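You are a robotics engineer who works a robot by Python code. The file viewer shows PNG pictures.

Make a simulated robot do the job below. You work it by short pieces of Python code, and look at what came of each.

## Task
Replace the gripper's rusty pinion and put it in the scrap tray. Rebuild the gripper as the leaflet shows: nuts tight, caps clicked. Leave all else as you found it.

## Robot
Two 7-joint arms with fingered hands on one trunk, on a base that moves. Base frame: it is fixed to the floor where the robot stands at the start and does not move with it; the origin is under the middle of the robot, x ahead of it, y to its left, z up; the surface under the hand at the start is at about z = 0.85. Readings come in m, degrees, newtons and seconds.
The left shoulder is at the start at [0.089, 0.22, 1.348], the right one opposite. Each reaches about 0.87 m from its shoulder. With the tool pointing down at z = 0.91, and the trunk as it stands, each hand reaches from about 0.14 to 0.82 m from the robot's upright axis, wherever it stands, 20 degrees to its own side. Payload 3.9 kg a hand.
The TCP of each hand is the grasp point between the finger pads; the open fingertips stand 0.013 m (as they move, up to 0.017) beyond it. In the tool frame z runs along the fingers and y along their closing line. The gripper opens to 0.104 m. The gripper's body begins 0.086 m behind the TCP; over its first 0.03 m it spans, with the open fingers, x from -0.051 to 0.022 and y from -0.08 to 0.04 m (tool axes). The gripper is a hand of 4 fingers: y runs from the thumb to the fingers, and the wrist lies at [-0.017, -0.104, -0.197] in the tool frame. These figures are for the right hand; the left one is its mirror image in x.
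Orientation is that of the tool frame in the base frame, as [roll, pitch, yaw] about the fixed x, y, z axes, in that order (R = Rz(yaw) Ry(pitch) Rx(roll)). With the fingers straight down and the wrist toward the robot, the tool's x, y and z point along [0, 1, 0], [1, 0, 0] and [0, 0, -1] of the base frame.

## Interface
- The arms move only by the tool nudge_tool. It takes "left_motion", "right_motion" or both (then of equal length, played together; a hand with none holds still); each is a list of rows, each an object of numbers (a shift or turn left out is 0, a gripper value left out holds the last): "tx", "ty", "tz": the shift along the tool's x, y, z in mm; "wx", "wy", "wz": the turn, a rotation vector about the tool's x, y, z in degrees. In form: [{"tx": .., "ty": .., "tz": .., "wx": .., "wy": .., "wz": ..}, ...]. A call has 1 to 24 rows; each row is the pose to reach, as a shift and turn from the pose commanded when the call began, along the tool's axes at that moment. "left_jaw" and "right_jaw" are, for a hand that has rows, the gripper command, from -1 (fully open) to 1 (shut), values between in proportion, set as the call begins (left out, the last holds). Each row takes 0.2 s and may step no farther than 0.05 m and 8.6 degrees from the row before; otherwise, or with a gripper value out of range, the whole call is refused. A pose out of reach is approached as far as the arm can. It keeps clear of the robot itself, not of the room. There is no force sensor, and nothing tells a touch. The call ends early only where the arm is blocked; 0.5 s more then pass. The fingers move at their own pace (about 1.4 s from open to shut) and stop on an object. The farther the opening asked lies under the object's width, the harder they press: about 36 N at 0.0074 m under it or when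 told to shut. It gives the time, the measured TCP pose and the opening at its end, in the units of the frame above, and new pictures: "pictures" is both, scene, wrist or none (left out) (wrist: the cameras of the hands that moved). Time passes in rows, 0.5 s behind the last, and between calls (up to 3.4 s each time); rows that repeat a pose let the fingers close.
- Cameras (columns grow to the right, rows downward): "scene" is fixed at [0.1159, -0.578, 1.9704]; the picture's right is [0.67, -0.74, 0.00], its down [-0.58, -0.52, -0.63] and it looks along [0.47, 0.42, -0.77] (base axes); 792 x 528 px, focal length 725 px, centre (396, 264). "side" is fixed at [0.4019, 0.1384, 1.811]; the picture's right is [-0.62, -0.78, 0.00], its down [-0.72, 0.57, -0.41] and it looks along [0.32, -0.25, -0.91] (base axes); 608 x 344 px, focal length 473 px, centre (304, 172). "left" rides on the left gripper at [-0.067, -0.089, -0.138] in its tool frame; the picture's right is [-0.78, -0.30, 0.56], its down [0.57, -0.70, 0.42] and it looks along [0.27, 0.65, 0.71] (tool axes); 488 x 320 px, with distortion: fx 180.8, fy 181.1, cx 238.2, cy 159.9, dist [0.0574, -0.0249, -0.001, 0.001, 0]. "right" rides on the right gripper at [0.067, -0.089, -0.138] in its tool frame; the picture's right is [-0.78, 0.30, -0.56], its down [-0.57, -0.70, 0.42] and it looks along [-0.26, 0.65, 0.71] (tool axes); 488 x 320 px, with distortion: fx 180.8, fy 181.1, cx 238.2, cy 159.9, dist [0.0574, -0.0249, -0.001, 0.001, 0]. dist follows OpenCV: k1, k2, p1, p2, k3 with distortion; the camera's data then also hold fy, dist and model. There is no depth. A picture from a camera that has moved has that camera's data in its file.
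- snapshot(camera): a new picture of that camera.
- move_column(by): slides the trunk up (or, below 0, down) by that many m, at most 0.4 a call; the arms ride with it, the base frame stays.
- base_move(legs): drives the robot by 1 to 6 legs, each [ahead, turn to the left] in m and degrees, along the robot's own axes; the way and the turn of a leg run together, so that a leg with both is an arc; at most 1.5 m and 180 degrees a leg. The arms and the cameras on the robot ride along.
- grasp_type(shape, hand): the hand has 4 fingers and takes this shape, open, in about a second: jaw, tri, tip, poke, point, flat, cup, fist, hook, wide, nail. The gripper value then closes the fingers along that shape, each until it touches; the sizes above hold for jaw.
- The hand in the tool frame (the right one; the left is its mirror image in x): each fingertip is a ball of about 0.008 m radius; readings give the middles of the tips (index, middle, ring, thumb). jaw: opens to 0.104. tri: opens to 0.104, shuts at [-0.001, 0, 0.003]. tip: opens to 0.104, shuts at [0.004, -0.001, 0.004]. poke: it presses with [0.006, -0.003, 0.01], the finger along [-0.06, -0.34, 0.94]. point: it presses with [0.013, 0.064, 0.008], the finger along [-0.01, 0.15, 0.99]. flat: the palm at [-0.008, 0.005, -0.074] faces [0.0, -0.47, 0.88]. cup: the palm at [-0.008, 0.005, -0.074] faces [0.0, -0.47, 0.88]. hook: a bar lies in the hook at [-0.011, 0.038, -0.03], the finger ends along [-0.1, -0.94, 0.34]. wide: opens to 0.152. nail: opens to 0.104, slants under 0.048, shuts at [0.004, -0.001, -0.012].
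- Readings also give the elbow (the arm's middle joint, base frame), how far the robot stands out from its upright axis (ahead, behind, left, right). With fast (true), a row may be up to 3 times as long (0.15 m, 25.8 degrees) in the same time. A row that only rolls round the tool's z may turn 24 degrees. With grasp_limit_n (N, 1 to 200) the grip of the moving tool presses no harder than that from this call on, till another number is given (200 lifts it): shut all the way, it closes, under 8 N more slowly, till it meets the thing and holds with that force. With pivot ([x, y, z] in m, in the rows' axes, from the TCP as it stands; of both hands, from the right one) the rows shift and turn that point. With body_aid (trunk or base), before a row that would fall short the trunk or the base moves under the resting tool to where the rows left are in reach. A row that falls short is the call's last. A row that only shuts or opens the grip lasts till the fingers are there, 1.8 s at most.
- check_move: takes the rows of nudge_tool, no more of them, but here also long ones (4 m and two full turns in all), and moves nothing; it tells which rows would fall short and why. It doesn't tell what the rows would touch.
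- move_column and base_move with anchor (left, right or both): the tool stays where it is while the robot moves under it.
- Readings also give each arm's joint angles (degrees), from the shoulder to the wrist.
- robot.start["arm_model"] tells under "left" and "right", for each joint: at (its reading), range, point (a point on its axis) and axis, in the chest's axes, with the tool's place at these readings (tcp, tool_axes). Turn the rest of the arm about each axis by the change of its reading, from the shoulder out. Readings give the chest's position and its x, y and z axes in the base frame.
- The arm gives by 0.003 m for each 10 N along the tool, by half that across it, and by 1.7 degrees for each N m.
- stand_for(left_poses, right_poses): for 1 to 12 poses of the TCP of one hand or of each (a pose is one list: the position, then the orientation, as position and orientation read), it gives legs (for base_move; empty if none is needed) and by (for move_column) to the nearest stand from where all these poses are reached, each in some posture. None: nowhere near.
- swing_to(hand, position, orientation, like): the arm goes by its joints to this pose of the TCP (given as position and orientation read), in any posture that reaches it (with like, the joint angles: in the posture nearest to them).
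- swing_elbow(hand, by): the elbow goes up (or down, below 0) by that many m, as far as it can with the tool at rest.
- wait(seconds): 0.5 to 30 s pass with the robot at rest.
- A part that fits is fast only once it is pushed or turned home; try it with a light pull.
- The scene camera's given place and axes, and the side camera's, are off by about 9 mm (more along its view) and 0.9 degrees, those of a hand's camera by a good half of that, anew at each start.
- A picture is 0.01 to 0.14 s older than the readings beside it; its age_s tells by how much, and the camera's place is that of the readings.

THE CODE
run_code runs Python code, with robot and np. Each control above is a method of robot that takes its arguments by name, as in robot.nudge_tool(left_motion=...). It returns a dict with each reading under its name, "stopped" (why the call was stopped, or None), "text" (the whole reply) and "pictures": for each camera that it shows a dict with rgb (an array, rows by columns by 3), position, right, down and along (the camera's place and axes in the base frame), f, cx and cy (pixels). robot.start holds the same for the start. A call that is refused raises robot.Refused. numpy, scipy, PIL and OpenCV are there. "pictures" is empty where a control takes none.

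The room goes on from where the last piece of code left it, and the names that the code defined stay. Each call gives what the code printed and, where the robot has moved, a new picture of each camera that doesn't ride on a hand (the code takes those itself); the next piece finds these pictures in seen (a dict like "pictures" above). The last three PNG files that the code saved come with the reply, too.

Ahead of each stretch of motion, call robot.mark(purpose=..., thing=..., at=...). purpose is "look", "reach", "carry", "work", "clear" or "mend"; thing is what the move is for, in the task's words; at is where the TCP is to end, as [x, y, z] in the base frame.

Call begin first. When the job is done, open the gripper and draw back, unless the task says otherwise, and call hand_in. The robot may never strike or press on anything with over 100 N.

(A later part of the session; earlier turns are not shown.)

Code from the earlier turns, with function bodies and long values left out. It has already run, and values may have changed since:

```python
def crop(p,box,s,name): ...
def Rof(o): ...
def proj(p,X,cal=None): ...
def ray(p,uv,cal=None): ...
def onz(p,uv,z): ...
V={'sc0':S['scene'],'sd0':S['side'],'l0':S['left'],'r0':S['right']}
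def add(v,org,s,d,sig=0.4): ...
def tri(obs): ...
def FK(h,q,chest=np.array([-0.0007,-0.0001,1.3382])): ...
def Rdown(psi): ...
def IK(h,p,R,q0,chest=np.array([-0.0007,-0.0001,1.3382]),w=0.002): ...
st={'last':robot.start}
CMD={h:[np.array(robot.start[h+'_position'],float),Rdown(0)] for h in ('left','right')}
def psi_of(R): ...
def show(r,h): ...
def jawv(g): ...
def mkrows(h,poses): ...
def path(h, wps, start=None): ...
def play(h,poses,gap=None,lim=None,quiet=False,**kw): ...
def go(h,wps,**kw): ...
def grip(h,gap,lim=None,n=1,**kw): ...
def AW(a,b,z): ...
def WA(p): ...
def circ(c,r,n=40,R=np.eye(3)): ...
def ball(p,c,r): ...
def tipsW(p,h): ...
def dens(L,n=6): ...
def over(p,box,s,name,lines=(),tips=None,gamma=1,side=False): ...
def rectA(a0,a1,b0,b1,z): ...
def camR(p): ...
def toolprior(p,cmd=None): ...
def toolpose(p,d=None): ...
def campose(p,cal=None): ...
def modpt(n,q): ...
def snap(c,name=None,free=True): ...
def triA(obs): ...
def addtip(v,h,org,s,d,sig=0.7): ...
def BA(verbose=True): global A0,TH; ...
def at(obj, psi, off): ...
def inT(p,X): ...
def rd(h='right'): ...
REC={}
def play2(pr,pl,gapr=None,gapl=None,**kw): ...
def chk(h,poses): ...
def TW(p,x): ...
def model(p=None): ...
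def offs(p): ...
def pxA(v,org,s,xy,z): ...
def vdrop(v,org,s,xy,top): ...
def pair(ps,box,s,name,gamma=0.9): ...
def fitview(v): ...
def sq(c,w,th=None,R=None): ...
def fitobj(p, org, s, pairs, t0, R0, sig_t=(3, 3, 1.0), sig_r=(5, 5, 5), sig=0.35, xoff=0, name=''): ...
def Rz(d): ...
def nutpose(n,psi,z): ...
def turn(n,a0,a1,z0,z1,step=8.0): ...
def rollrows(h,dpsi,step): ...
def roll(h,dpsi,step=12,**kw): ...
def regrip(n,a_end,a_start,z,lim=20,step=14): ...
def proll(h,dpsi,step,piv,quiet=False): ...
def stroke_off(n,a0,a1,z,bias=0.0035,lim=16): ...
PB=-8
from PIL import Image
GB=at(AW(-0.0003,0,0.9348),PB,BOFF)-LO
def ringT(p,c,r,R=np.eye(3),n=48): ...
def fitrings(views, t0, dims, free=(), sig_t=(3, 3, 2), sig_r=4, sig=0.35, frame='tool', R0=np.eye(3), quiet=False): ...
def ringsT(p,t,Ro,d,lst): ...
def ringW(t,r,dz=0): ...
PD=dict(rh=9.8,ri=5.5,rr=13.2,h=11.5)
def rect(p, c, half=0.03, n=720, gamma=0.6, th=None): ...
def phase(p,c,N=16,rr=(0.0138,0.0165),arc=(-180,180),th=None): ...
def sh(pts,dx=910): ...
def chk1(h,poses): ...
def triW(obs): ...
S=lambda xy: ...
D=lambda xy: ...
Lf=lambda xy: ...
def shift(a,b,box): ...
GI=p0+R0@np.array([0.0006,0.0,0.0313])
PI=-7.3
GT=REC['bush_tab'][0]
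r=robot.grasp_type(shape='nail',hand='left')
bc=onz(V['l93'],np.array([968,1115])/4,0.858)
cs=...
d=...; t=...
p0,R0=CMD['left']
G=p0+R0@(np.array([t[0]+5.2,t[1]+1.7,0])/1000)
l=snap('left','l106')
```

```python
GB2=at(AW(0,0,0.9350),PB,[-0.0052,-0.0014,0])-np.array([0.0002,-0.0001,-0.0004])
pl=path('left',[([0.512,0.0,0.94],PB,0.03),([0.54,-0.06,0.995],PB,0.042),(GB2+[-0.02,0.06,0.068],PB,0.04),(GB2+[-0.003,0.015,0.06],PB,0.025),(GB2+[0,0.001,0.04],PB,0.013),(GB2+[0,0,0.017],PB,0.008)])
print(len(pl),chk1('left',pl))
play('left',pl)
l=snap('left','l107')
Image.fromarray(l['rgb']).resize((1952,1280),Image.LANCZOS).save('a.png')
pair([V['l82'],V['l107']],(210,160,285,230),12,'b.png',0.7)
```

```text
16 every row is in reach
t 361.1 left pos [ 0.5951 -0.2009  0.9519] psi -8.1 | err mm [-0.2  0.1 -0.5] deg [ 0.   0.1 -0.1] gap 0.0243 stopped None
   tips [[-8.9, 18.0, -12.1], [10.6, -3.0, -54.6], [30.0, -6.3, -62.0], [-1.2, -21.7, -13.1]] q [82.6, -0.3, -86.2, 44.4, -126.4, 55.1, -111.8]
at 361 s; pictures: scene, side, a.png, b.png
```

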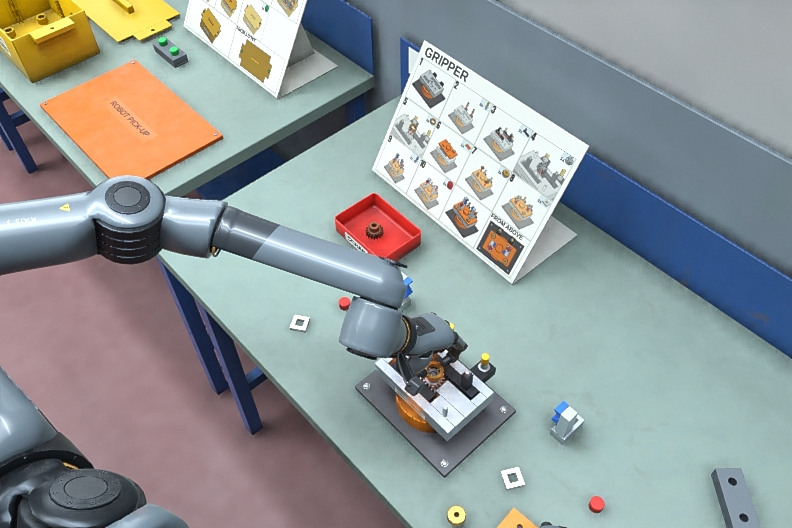

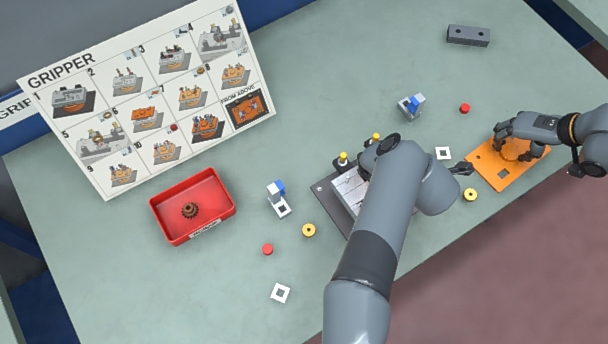

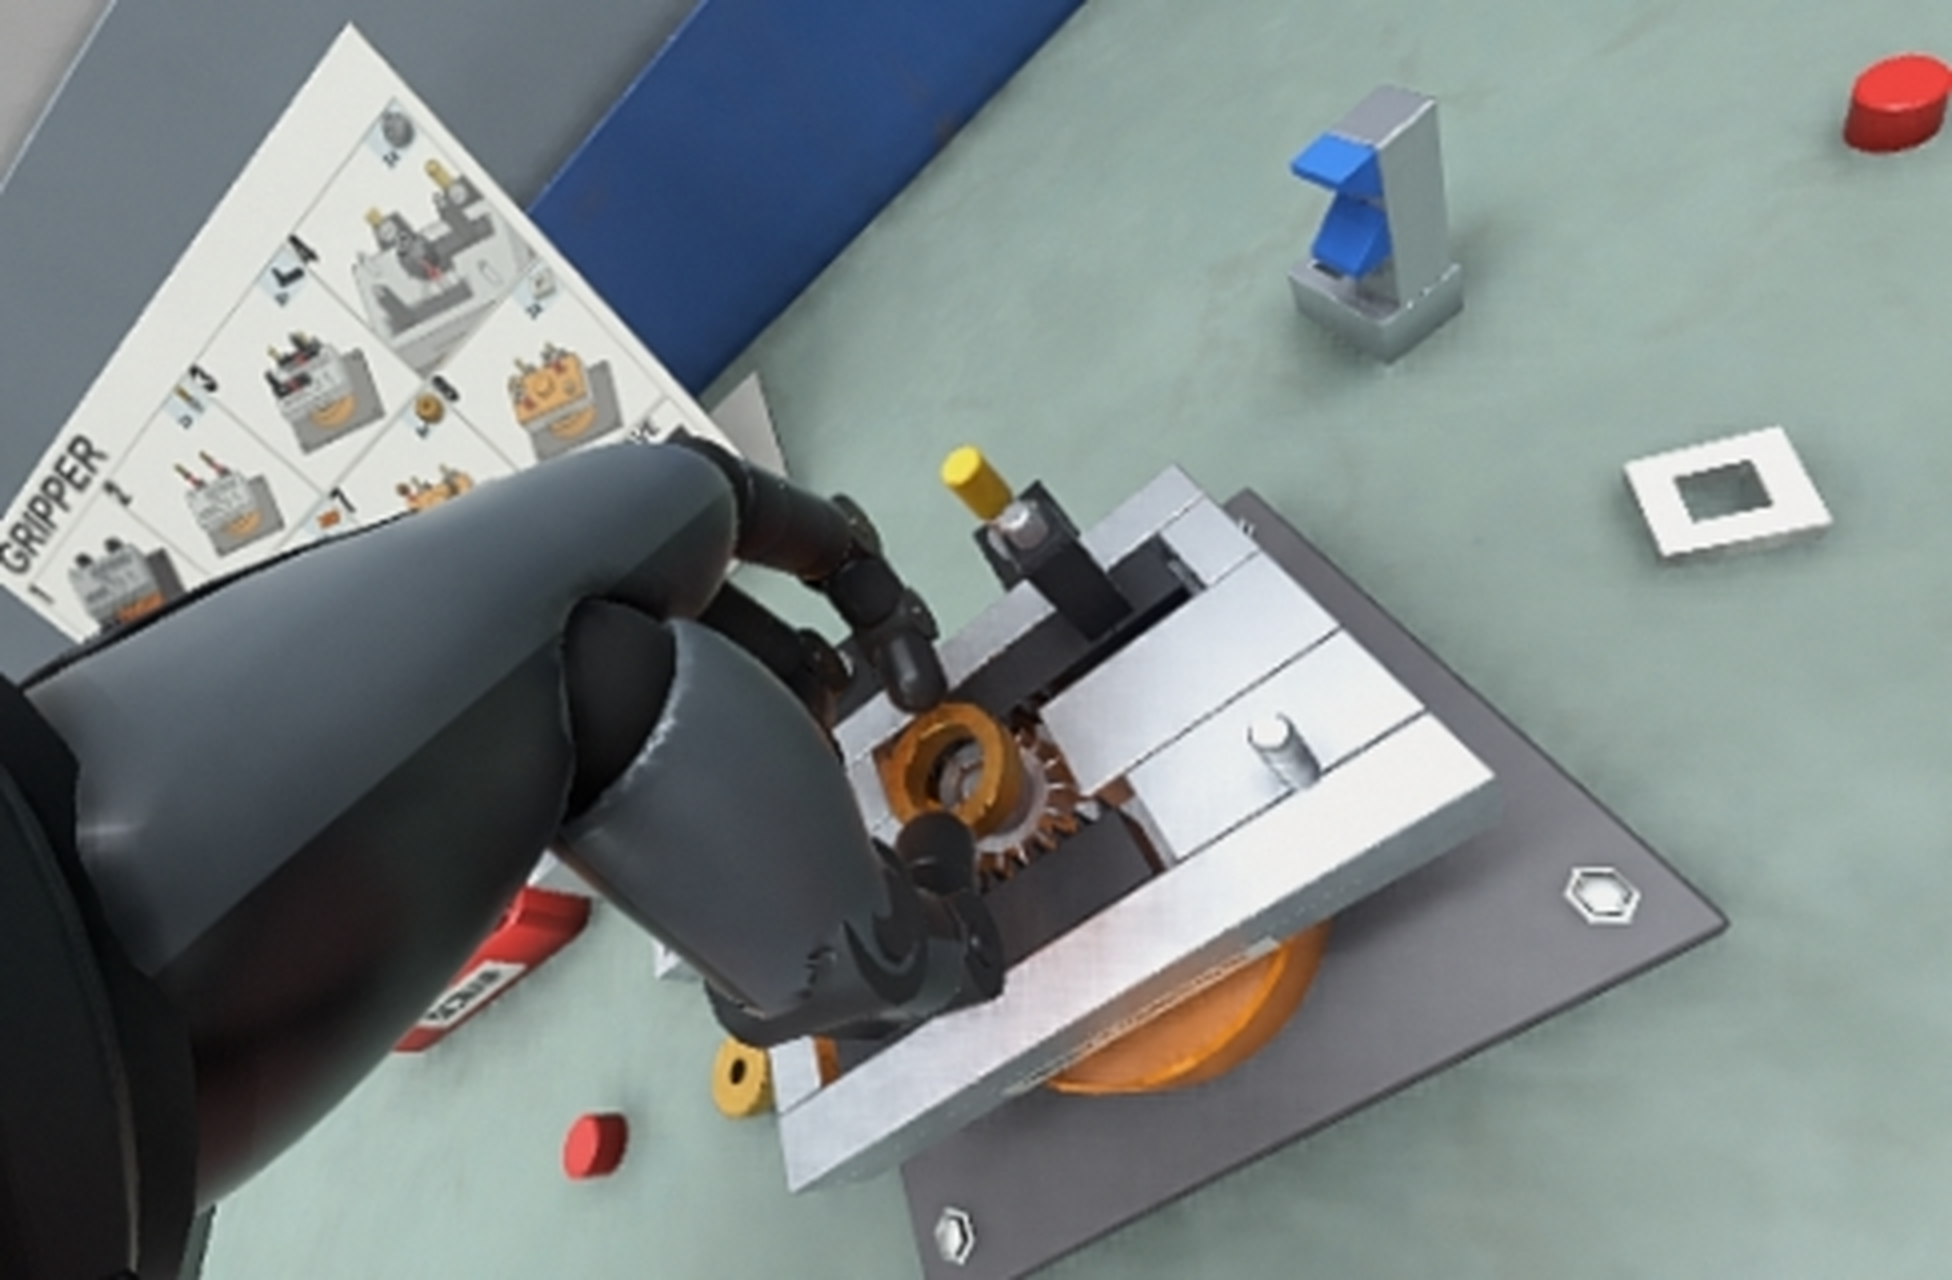

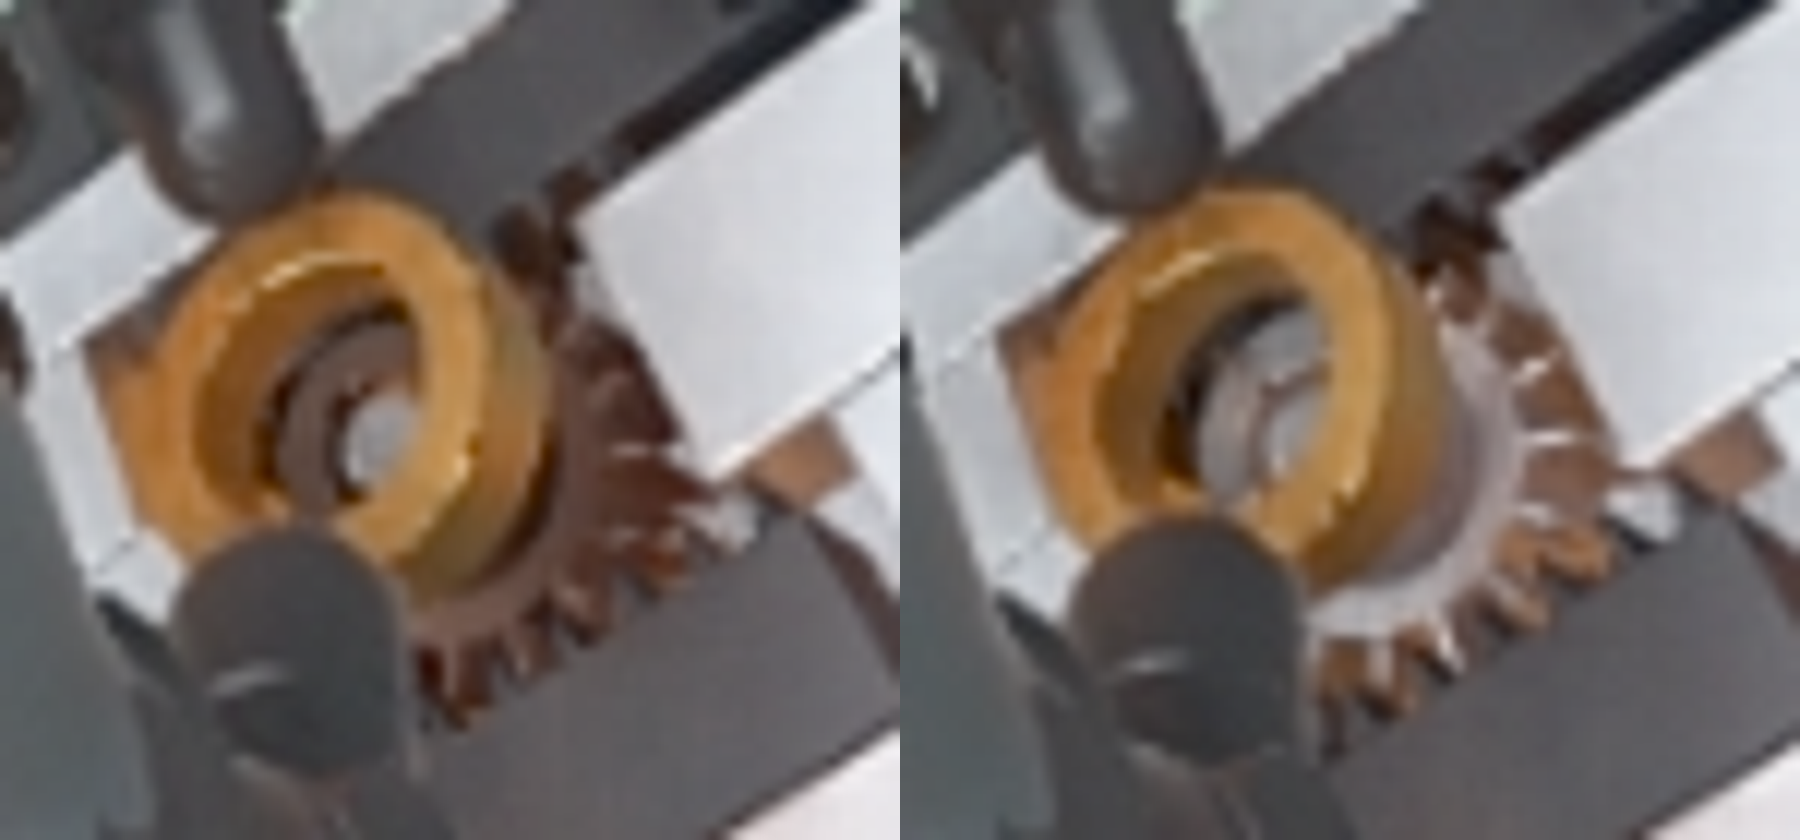

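```python
l=V['l107']
add('l107',(0,0),4,dict(bNR=(1729,921),tNR=(1602,895),tNL=(954,1234),bFR=(1248,488),nutR=(1270,733),sR=(962,466),lfTR=(349,22)),0.5)
fitview('l107'); print('offs',offs(l)*1000,'hub top',inT(l,AW(0,0,0.9447)))
o=(210,160); s9=lambda p:sh(p,900)
cs=[('ro','0',s9([(1260,186),(1160,220),(1075,330),(1050,430),(1070,530),(1360,240),(1392,350),(1365,470),(1300,555)])),('ri','0',s9([(1250,252),(1160,285),(1095,400),(1120,490),(1300,275),(1330,360),(1305,460)])),
    ('ro','h',s9([(1450,400),(1420,505),(1350,585),(1420,295)])),('ri','h',s9([(1163,430),(1195,345),(1265,290)]))]
t,Ro,d=fitrings([(l,o,12,cs)],[-5.2,-1.4,-5.8],dict(ro=16.1,ri=10.55,h=7.8),sig_t=(1.5,1.0,0.8),sig_r=4); print('bottom',t+Ro@[0,0,7.8])
cs=[('rh','h',s9([(1482,440),(1450,530),(1380,582)])),('rr','h',s9([(1520,440),(1490,545),(1400,620),(1330,635),(1500,350)])),('rh','0',s9([(1197,440),(1222,360),(1290,312)]))]
t2,R2,_=fitrings([(l,o,12,cs)],inT(l,AW(0,0,0.9447)),PD,sig_t=(1.5,1.5,0.5),sig_r=0.01)
over(l,(210,160,285,230),12,'a.png',ringsT(l,t,Ro,d,[('ro','0'),('ri','0'),('ro','h'),('ri','h')])+ringsT(l,t2,R2,PD,[('rh','0'),('rr','h')]),side=True,gamma=0.65)
```

```text
l107 d [ 0.3  0.1 -0.2] [-0.    0.    0.03] rms 0.46
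offs [ 0.0506  0.4599 -0.9717] hub top [-5.7 -1.2  6.7]
t [-5.25 -1.22 -5.42] tilt [ 0.2 -1.3] {'ro': 16.1, 'ri': 10.55, 'h': 7.8} sd [0.3 0.4 0.6 0.8 0.9] rms px 0.26
bottom [-5.4323 -1.252   2.3804]
t [-6.01 -1.13  6.21] tilt [0. 0.] {'rh': 9.8, 'ri': 5.5, 'rr': 13.2, 'h': 11.5} sd [0.2 0.3 0.5 0.  0. ] rms px 0.48
at 361 s; pictures: a.png
```

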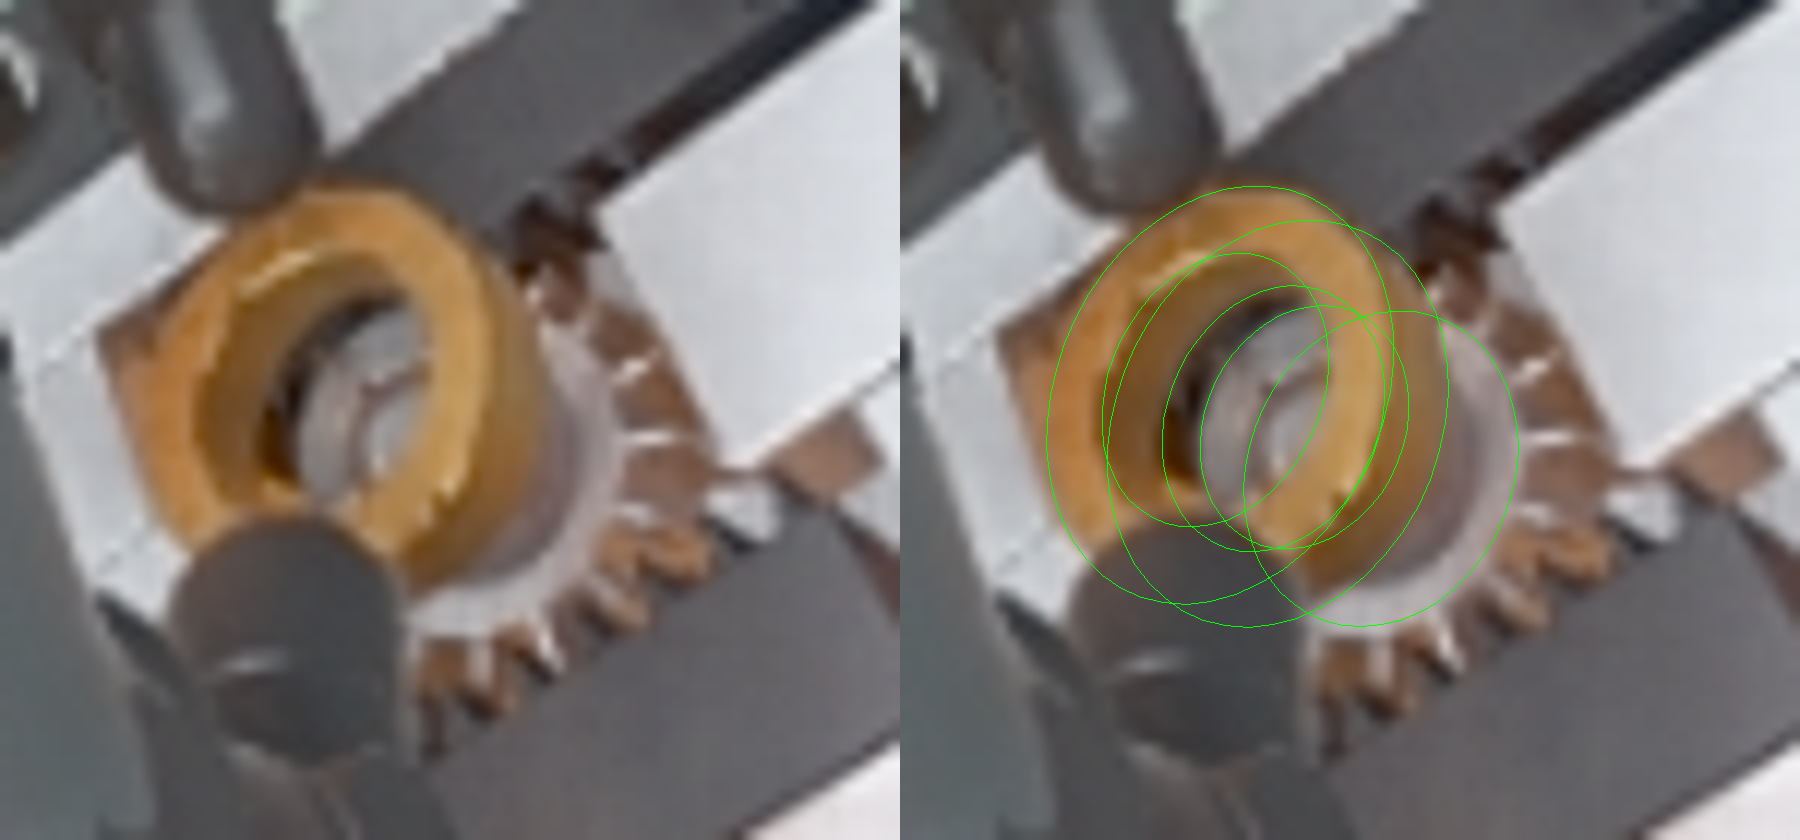

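```python
p0,R0=CMD['left']
G=p0+R0@np.array([-0.0004,0.0001,0.0157]); print(G)
robot.mark(purpose='work',thing='bronze bush',at=[float(x) for x in G])
go('left',[(G+[0,0,0.0135],PB,0.0025),(G+[0,0,0.007],PB,0.0014)])
l=snap('left','l108')
pair([V['l107'],V['l108']],(210,160,285,230),12,'b.png',0.7)
```

```text
[ 0.5953 -0.2014  0.9367]
t 362.8 left pos [ 0.5955 -0.2017  0.9439] psi -8.1 | err mm [ 0.2 -0.3  0.2] deg [ 0.   0.  -0.1] gap 0.0243 stopped None
   tips [[-8.9, 18.0, -12.1], [10.6, -3.0, -54.6], [30.0, -6.3, -62.0], [0.0, -22.5, -12.5]] q [81.9, -1.5, -86.5, 42.5, -126.7, 54.1, -112.0]
at 363 s; pictures: scene, side, b.png
```

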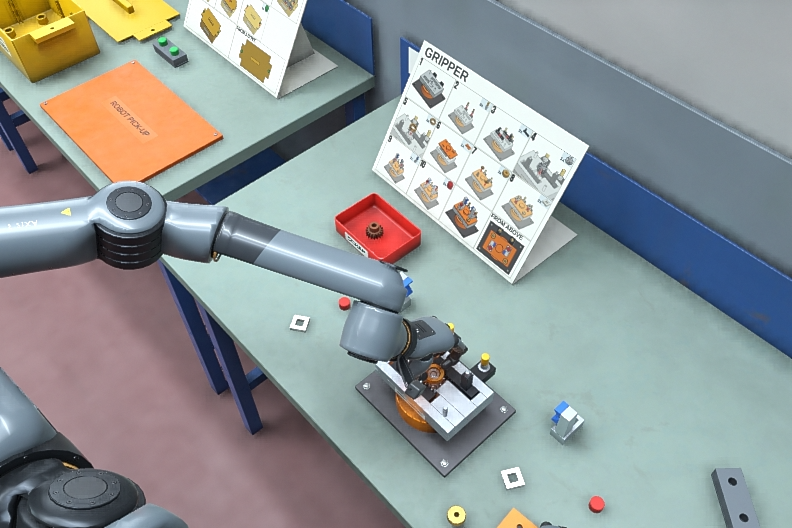

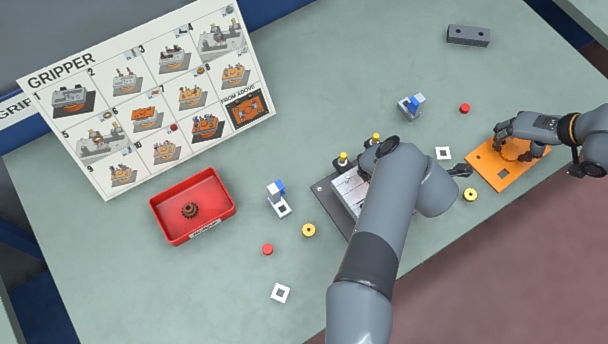

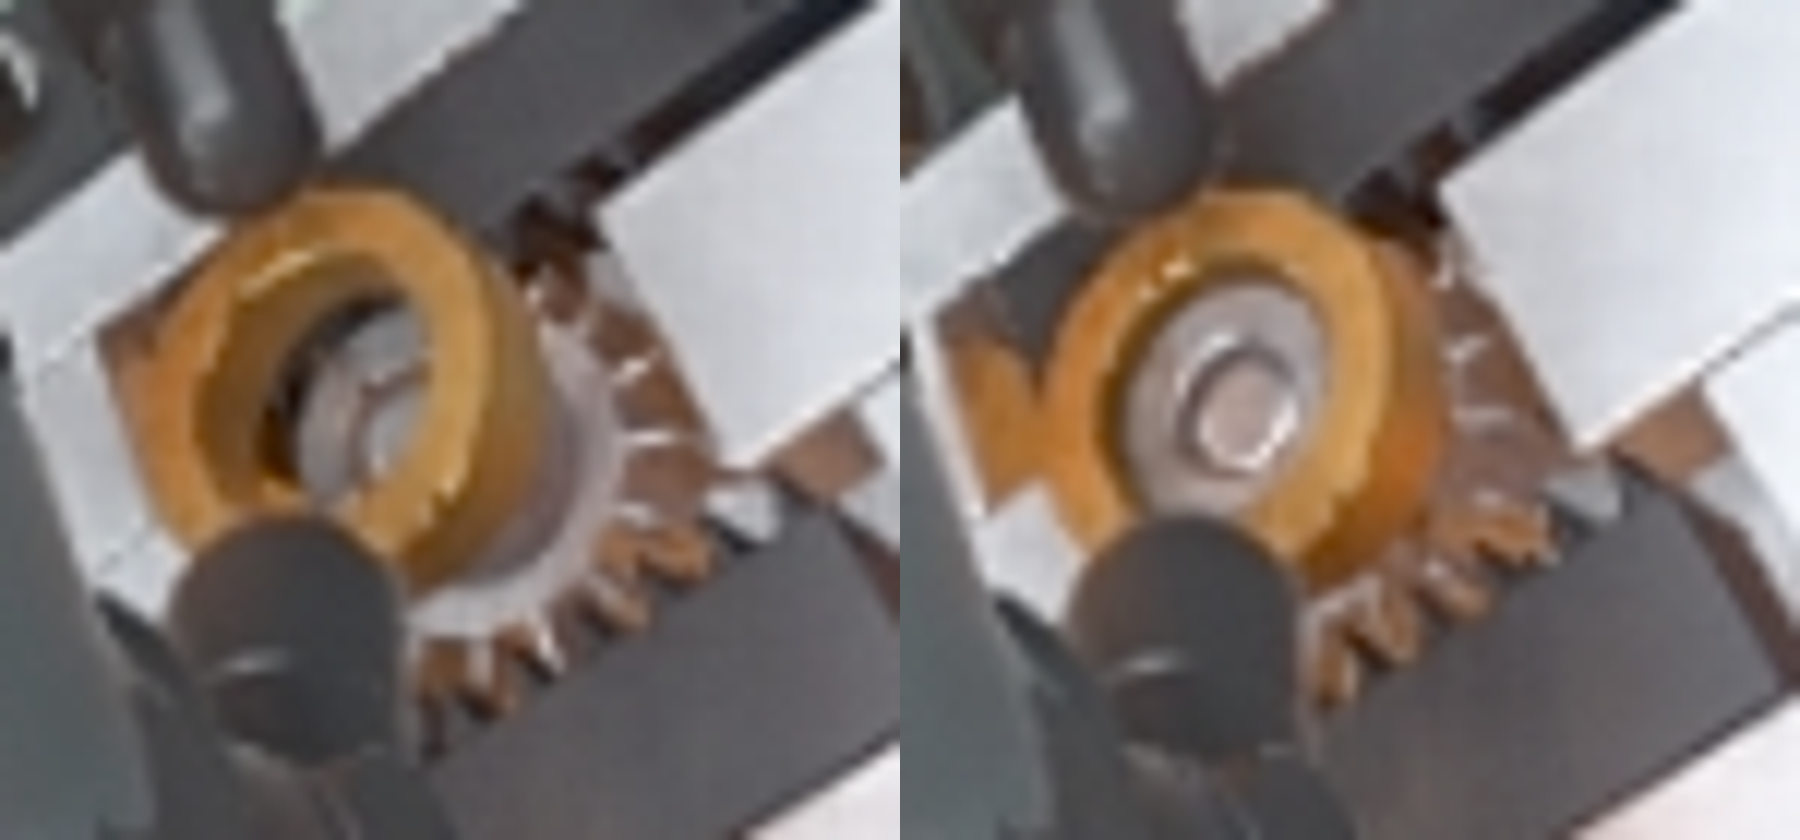

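```python
go('left',[(G+[0,0,-0.0004],PB,0.0019)])
robot.mark(purpose='clear',thing='bronze bush',at=[0.52,0.20,1.10])
grip('left',0.041)
l=snap('left','l109')
pair([V['l80'],V['l109']],(210,160,285,230),12,'b.png',0.7)
```

```text
t 364.1 left pos [ 0.5951 -0.2007  0.937 ] psi -8.1 | err mm [-0.2  0.7  0.7] deg [ 0.   0.  -0.1] gap 0.0249 stopped None
   tips [[-8.9, 18.0, -12.1], [10.6, -3.0, -54.6], [30.4, -4.8, -62.7], [-1.2, -22.7, -13.1]] q [81.2, -2.1, -86.8, 41.3, -126.9, 53.3, -112.2]
t 365.6 left pos [ 0.5954 -0.2017  0.936 ] psi -8.1 | err mm [ 0.1 -0.3 -0.3] deg [ 0.   0.  -0.1] gap 0.0405 stopped None
   tips [[-9.9, 26.8, -12.0], [11.0, -3.1, -45.6], [29.7, -7.0, -54.2], [-1.5, -28.8, -13.3]] q [81.2, -2.2, -86.8, 41.2, -127.0, 53.3, -112.2]
at 366 s; pictures: scene, side, b.png
```

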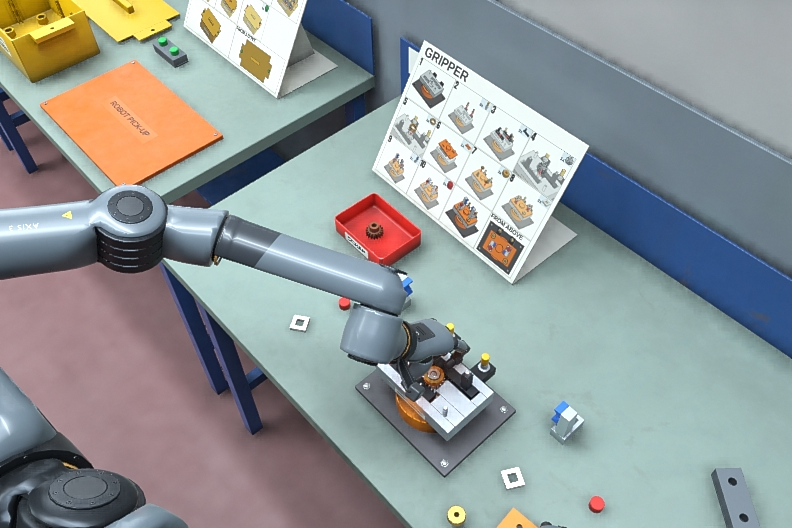

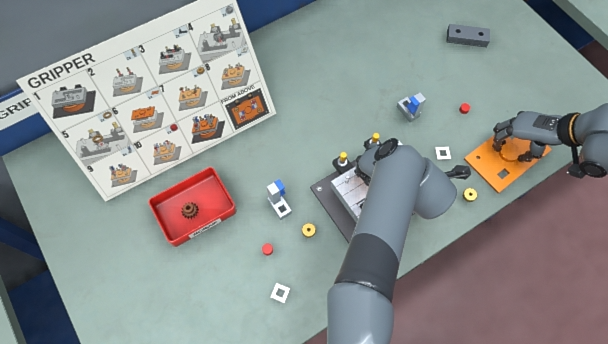

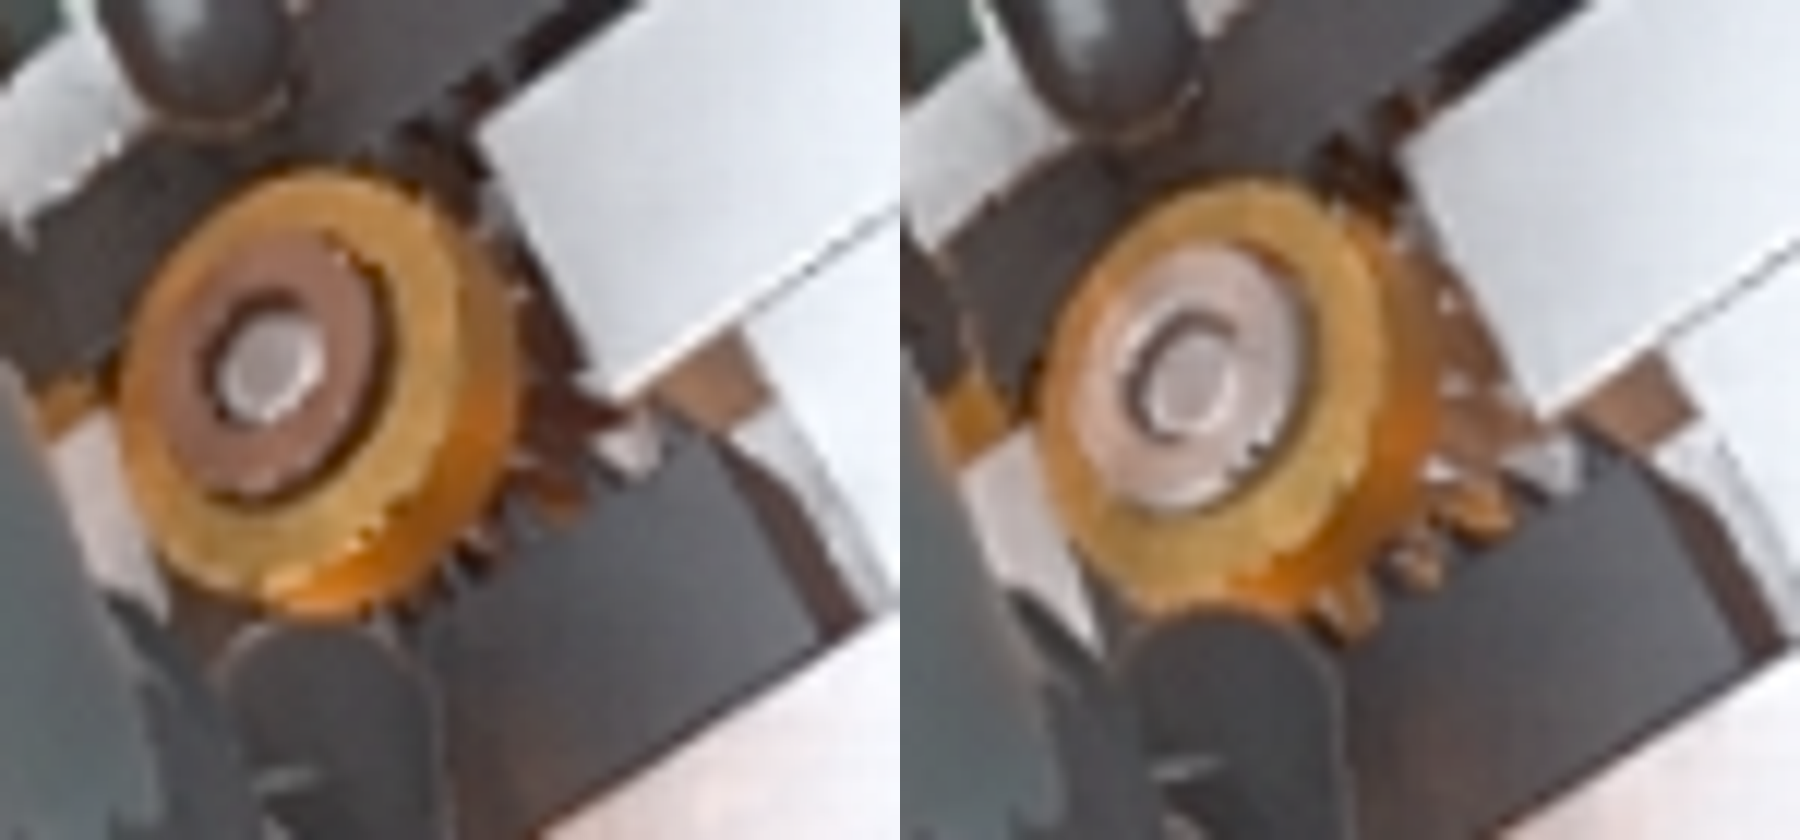

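```python
print(REC['cover_on'],REC['cover_hover'])
CH=REC['cover_hover'][0]; CO=REC['cover_on'][0]
robot.mark(purpose='carry',thing='cover',at=[float(x) for x in CO])
pl=path('left',[(G+[0,0,0.02],PB,0.008),(G+[0,0.008,0.066],PB,0.02),(G+[-0.015,0.08,0.085],PB,0.03),([0.565,-0.04,1.035],PB,0.04)])
p0=CMD['right'][0].copy()
pr=path('right',[(p0+[0,0,0.012],None,0.003),(p0+[0,0,0.05],None,0.012),(p0+[0.015,0.03,0.125],None,0.02)])
print(len(pl),len(pr))
play2(pr,pl)
l=snap('left','l110'); r=snap('right','r110')
pair([V['l78'],V['l110']],(315,40,425,170),8,'a.png',0.8)
pair([V['r75'],V['r110']],(120,110,290,320),5,'b.png')
```

```text
(array([ 0.5926, -0.2047,  0.9555]), array([[-0.2419,  0.9703,  0.    ],
       [ 0.9703,  0.2419,  0.    ],
       [ 0.    ,  0.    , -1.    ]])) (array([ 0.5926, -0.2047,  1.0135]), array([[-0.2419,  0.9703,  0.    ],
       [ 0.9703,  0.2419,  0.    ],
       [ 0.    ,  0.    , -1.    ]]))
12 13
t 368.9 right pos [ 0.496  -0.4704  0.9983] psi 14.0 | err mm [ 1.  -0.4  1.7] deg [0. 0. 0.] gap 0.0185 stopped None
   tips [[8.0, 17.7, 3.9], [-10.7, 16.2, 4.0], [-30.0, -7.1, -56.3], [0.1, -15.8, 2.9]] q [98.3, 104.8, -137.4, 111.7, 87.0, -10.4, 8.8]
t 368.9 left pos [ 0.5655 -0.0398  1.0333] psi -8.1 | err mm [ 0.5  0.2 -1.7] deg [ 0.   0.  -0.1] gap 0.0406 stopped None
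   tips [[-9.9, 26.8, -12.0], [11.0, -3.1, -45.6], [29.7, -7.0, -54.2], [-1.5, -28.8, -13.3]] q [85.5, 39.1, -86.5, 92.2, -125.0, 61.6, -104.7]
at 369 s; pictures: scene, side, a.png, b.png
```

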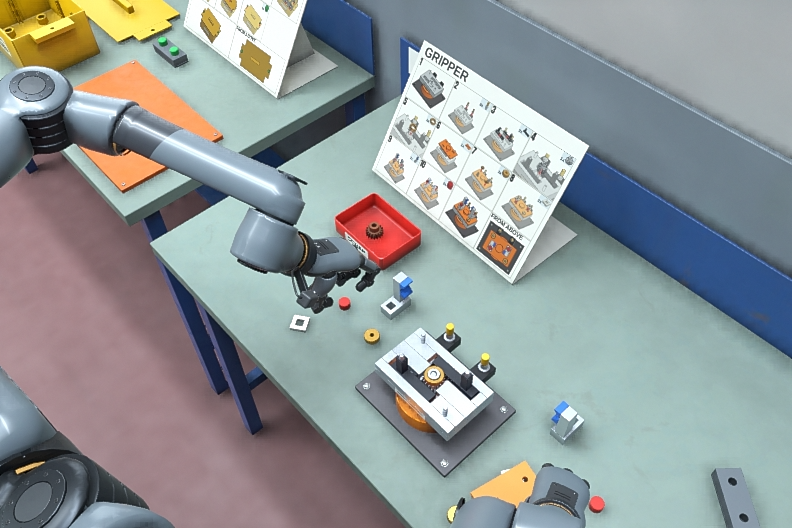

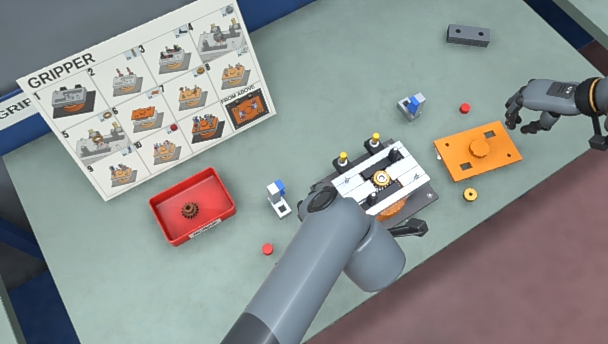

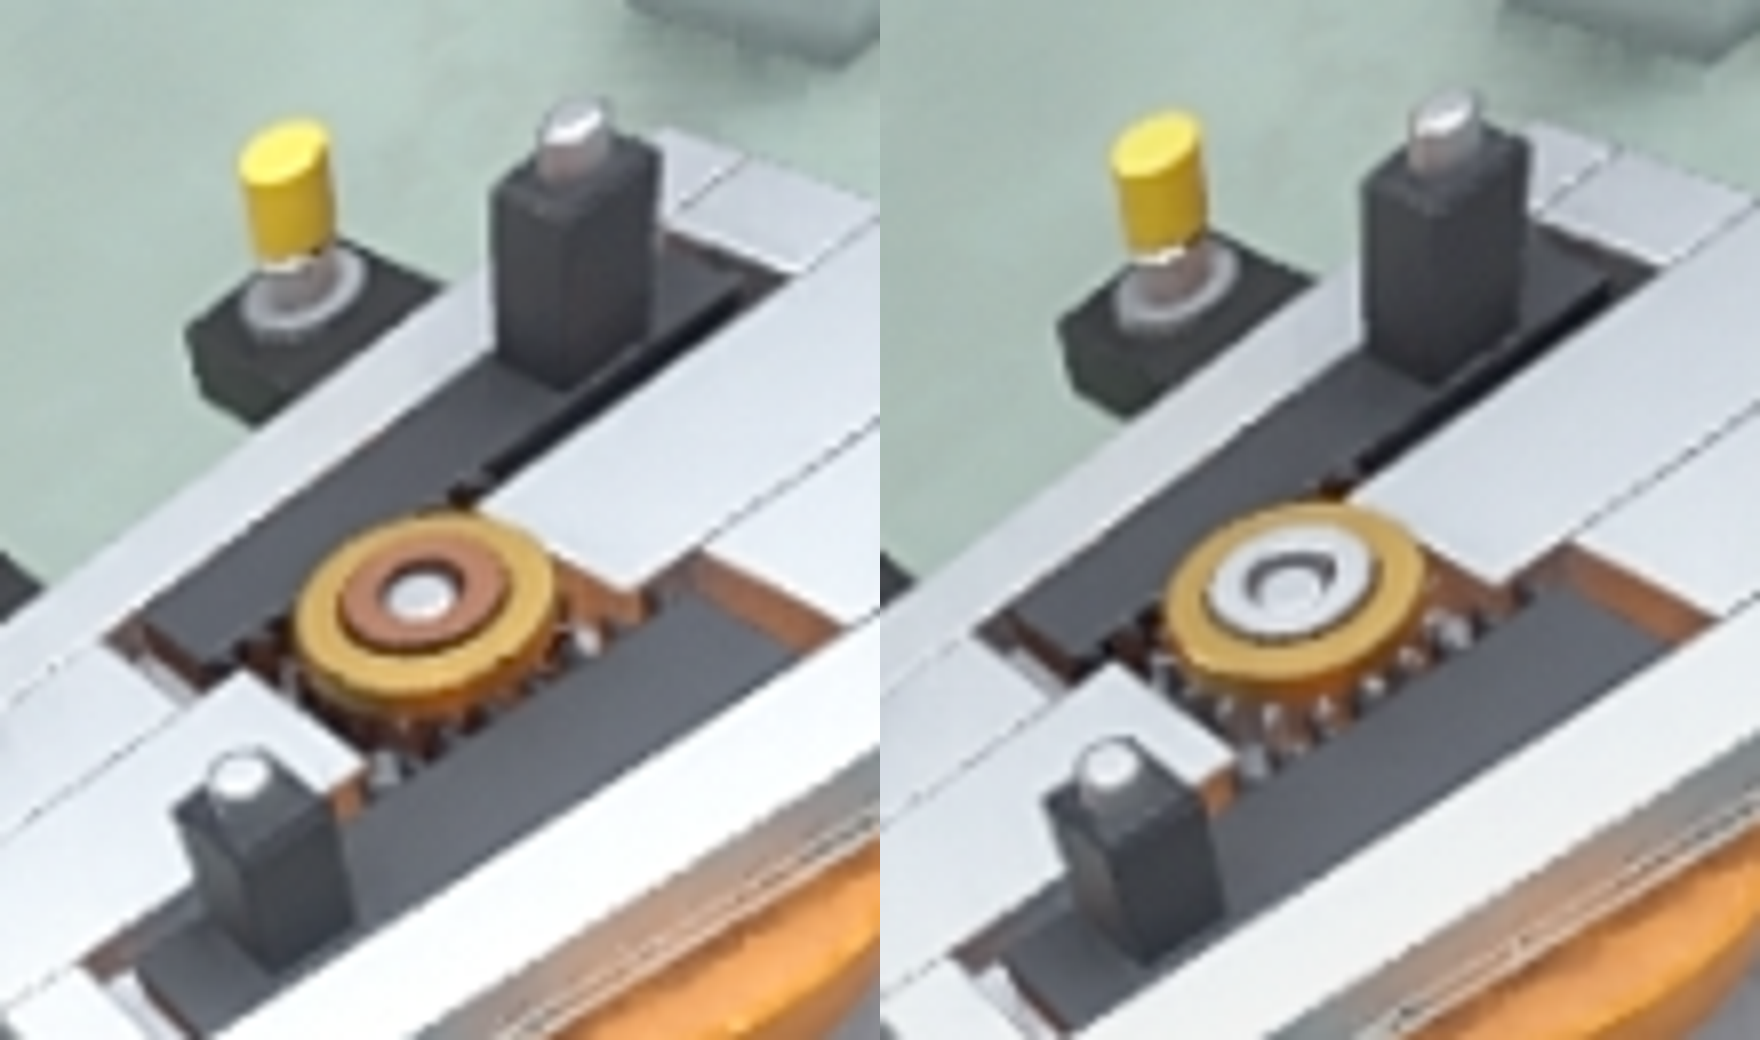

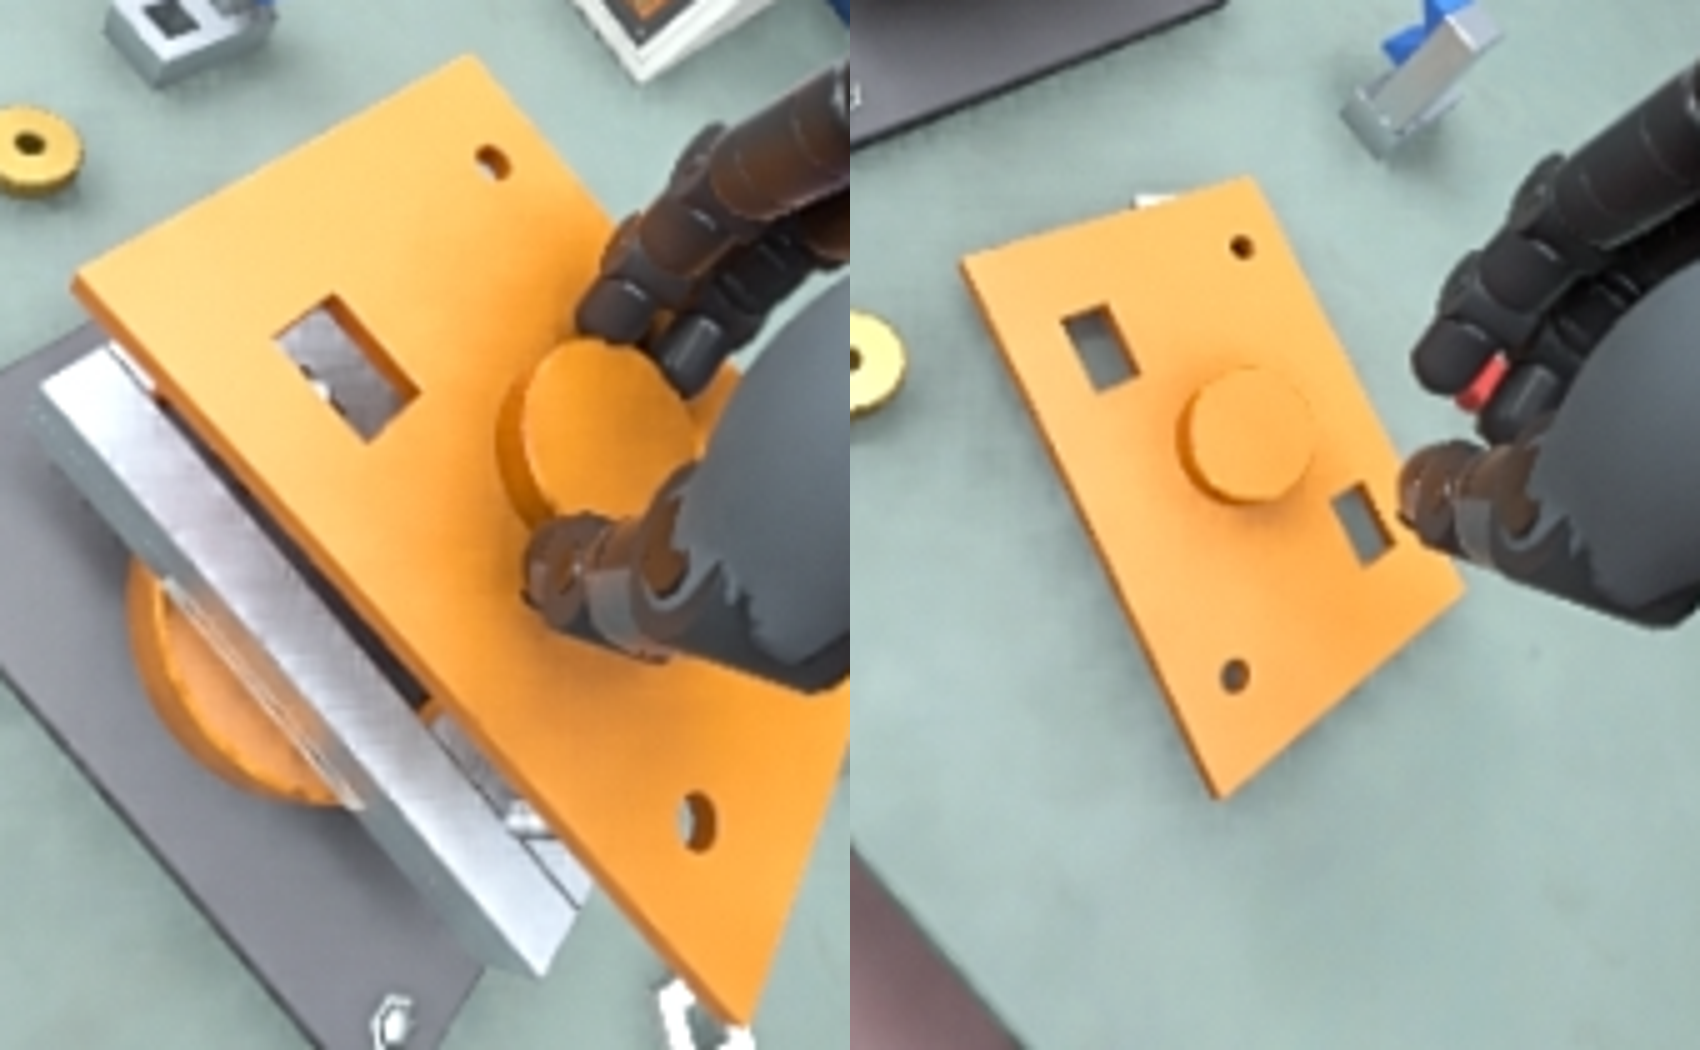

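```python
print(st['last']['text'])
sc=snap('scene','sc110'); sd=snap('side','sd110'); r=V['r110']
Image.fromarray(r['rgb']).resize((1952,1280),Image.LANCZOS).save('a.png')
pair([V['sd93'],sd],(385,80,560,220),5,'b.png')
pair([V['sc93'],sc],(430,390,620,528),5,'c.png')
```

```text
clock: 368.9
left_position: [0.5655, -0.0398, 1.0333]
left_orientation: [180.0, 0.0, 81.9]
left_finger_gap: 0.0406
left_shape: nail
left_fingertips: [[-0.0099, 0.0268, -0.012], [0.011, -0.0031, -0.0456], [0.0297, -0.007, -0.0542], [-0.0015, -0.0288, -0.0133]]
left_joint angles: [85.5, 39.1, -86.5, 92.2, -125.0, 61.6, -104.7]
left_elbow: [0.3676, 0.2982, 1.3509]
right_position: [0.496, -0.4704, 0.9983]
right_orientation: [180.0, 0.0, 104.0]
right_finger_gap: 0.0185
right_shape: tri
right_fingertips: [[0.008, 0.0177, 0.0039], [-0.0107, 0.0162, 0.004], [-0.03, -0.0071, -0.0563], [0.0001, -0.0158, 0.0029]]
right_joint angles: [98.3, 104.8, -137.4, 111.7, 87.0, -10.4, 8.8]
right_elbow: [0.1264, -0.4958, 1.4169]
left joints allow a turn about the tool's z of: [40.0, -120.0]
right joints allow a turn about the tool's z of: [0.0, 0.0]
trunk travel left (down, up): [-0.779, 0.161]
robot x, y, heading: [-0.0013, 0.0012, -0.1]
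stands out: [0.631, 0.235, 0.37, 0.563]
chest position: [0.0008, -0.0005, 1.3256]
chest axes: [[1.0, -0.0001, -0.0005], [0.0001, 1.0, 0.0004], [0.0005, -0.0004, 1.0]]
at 369 s; pictures: a.png, b.png, c.png
```

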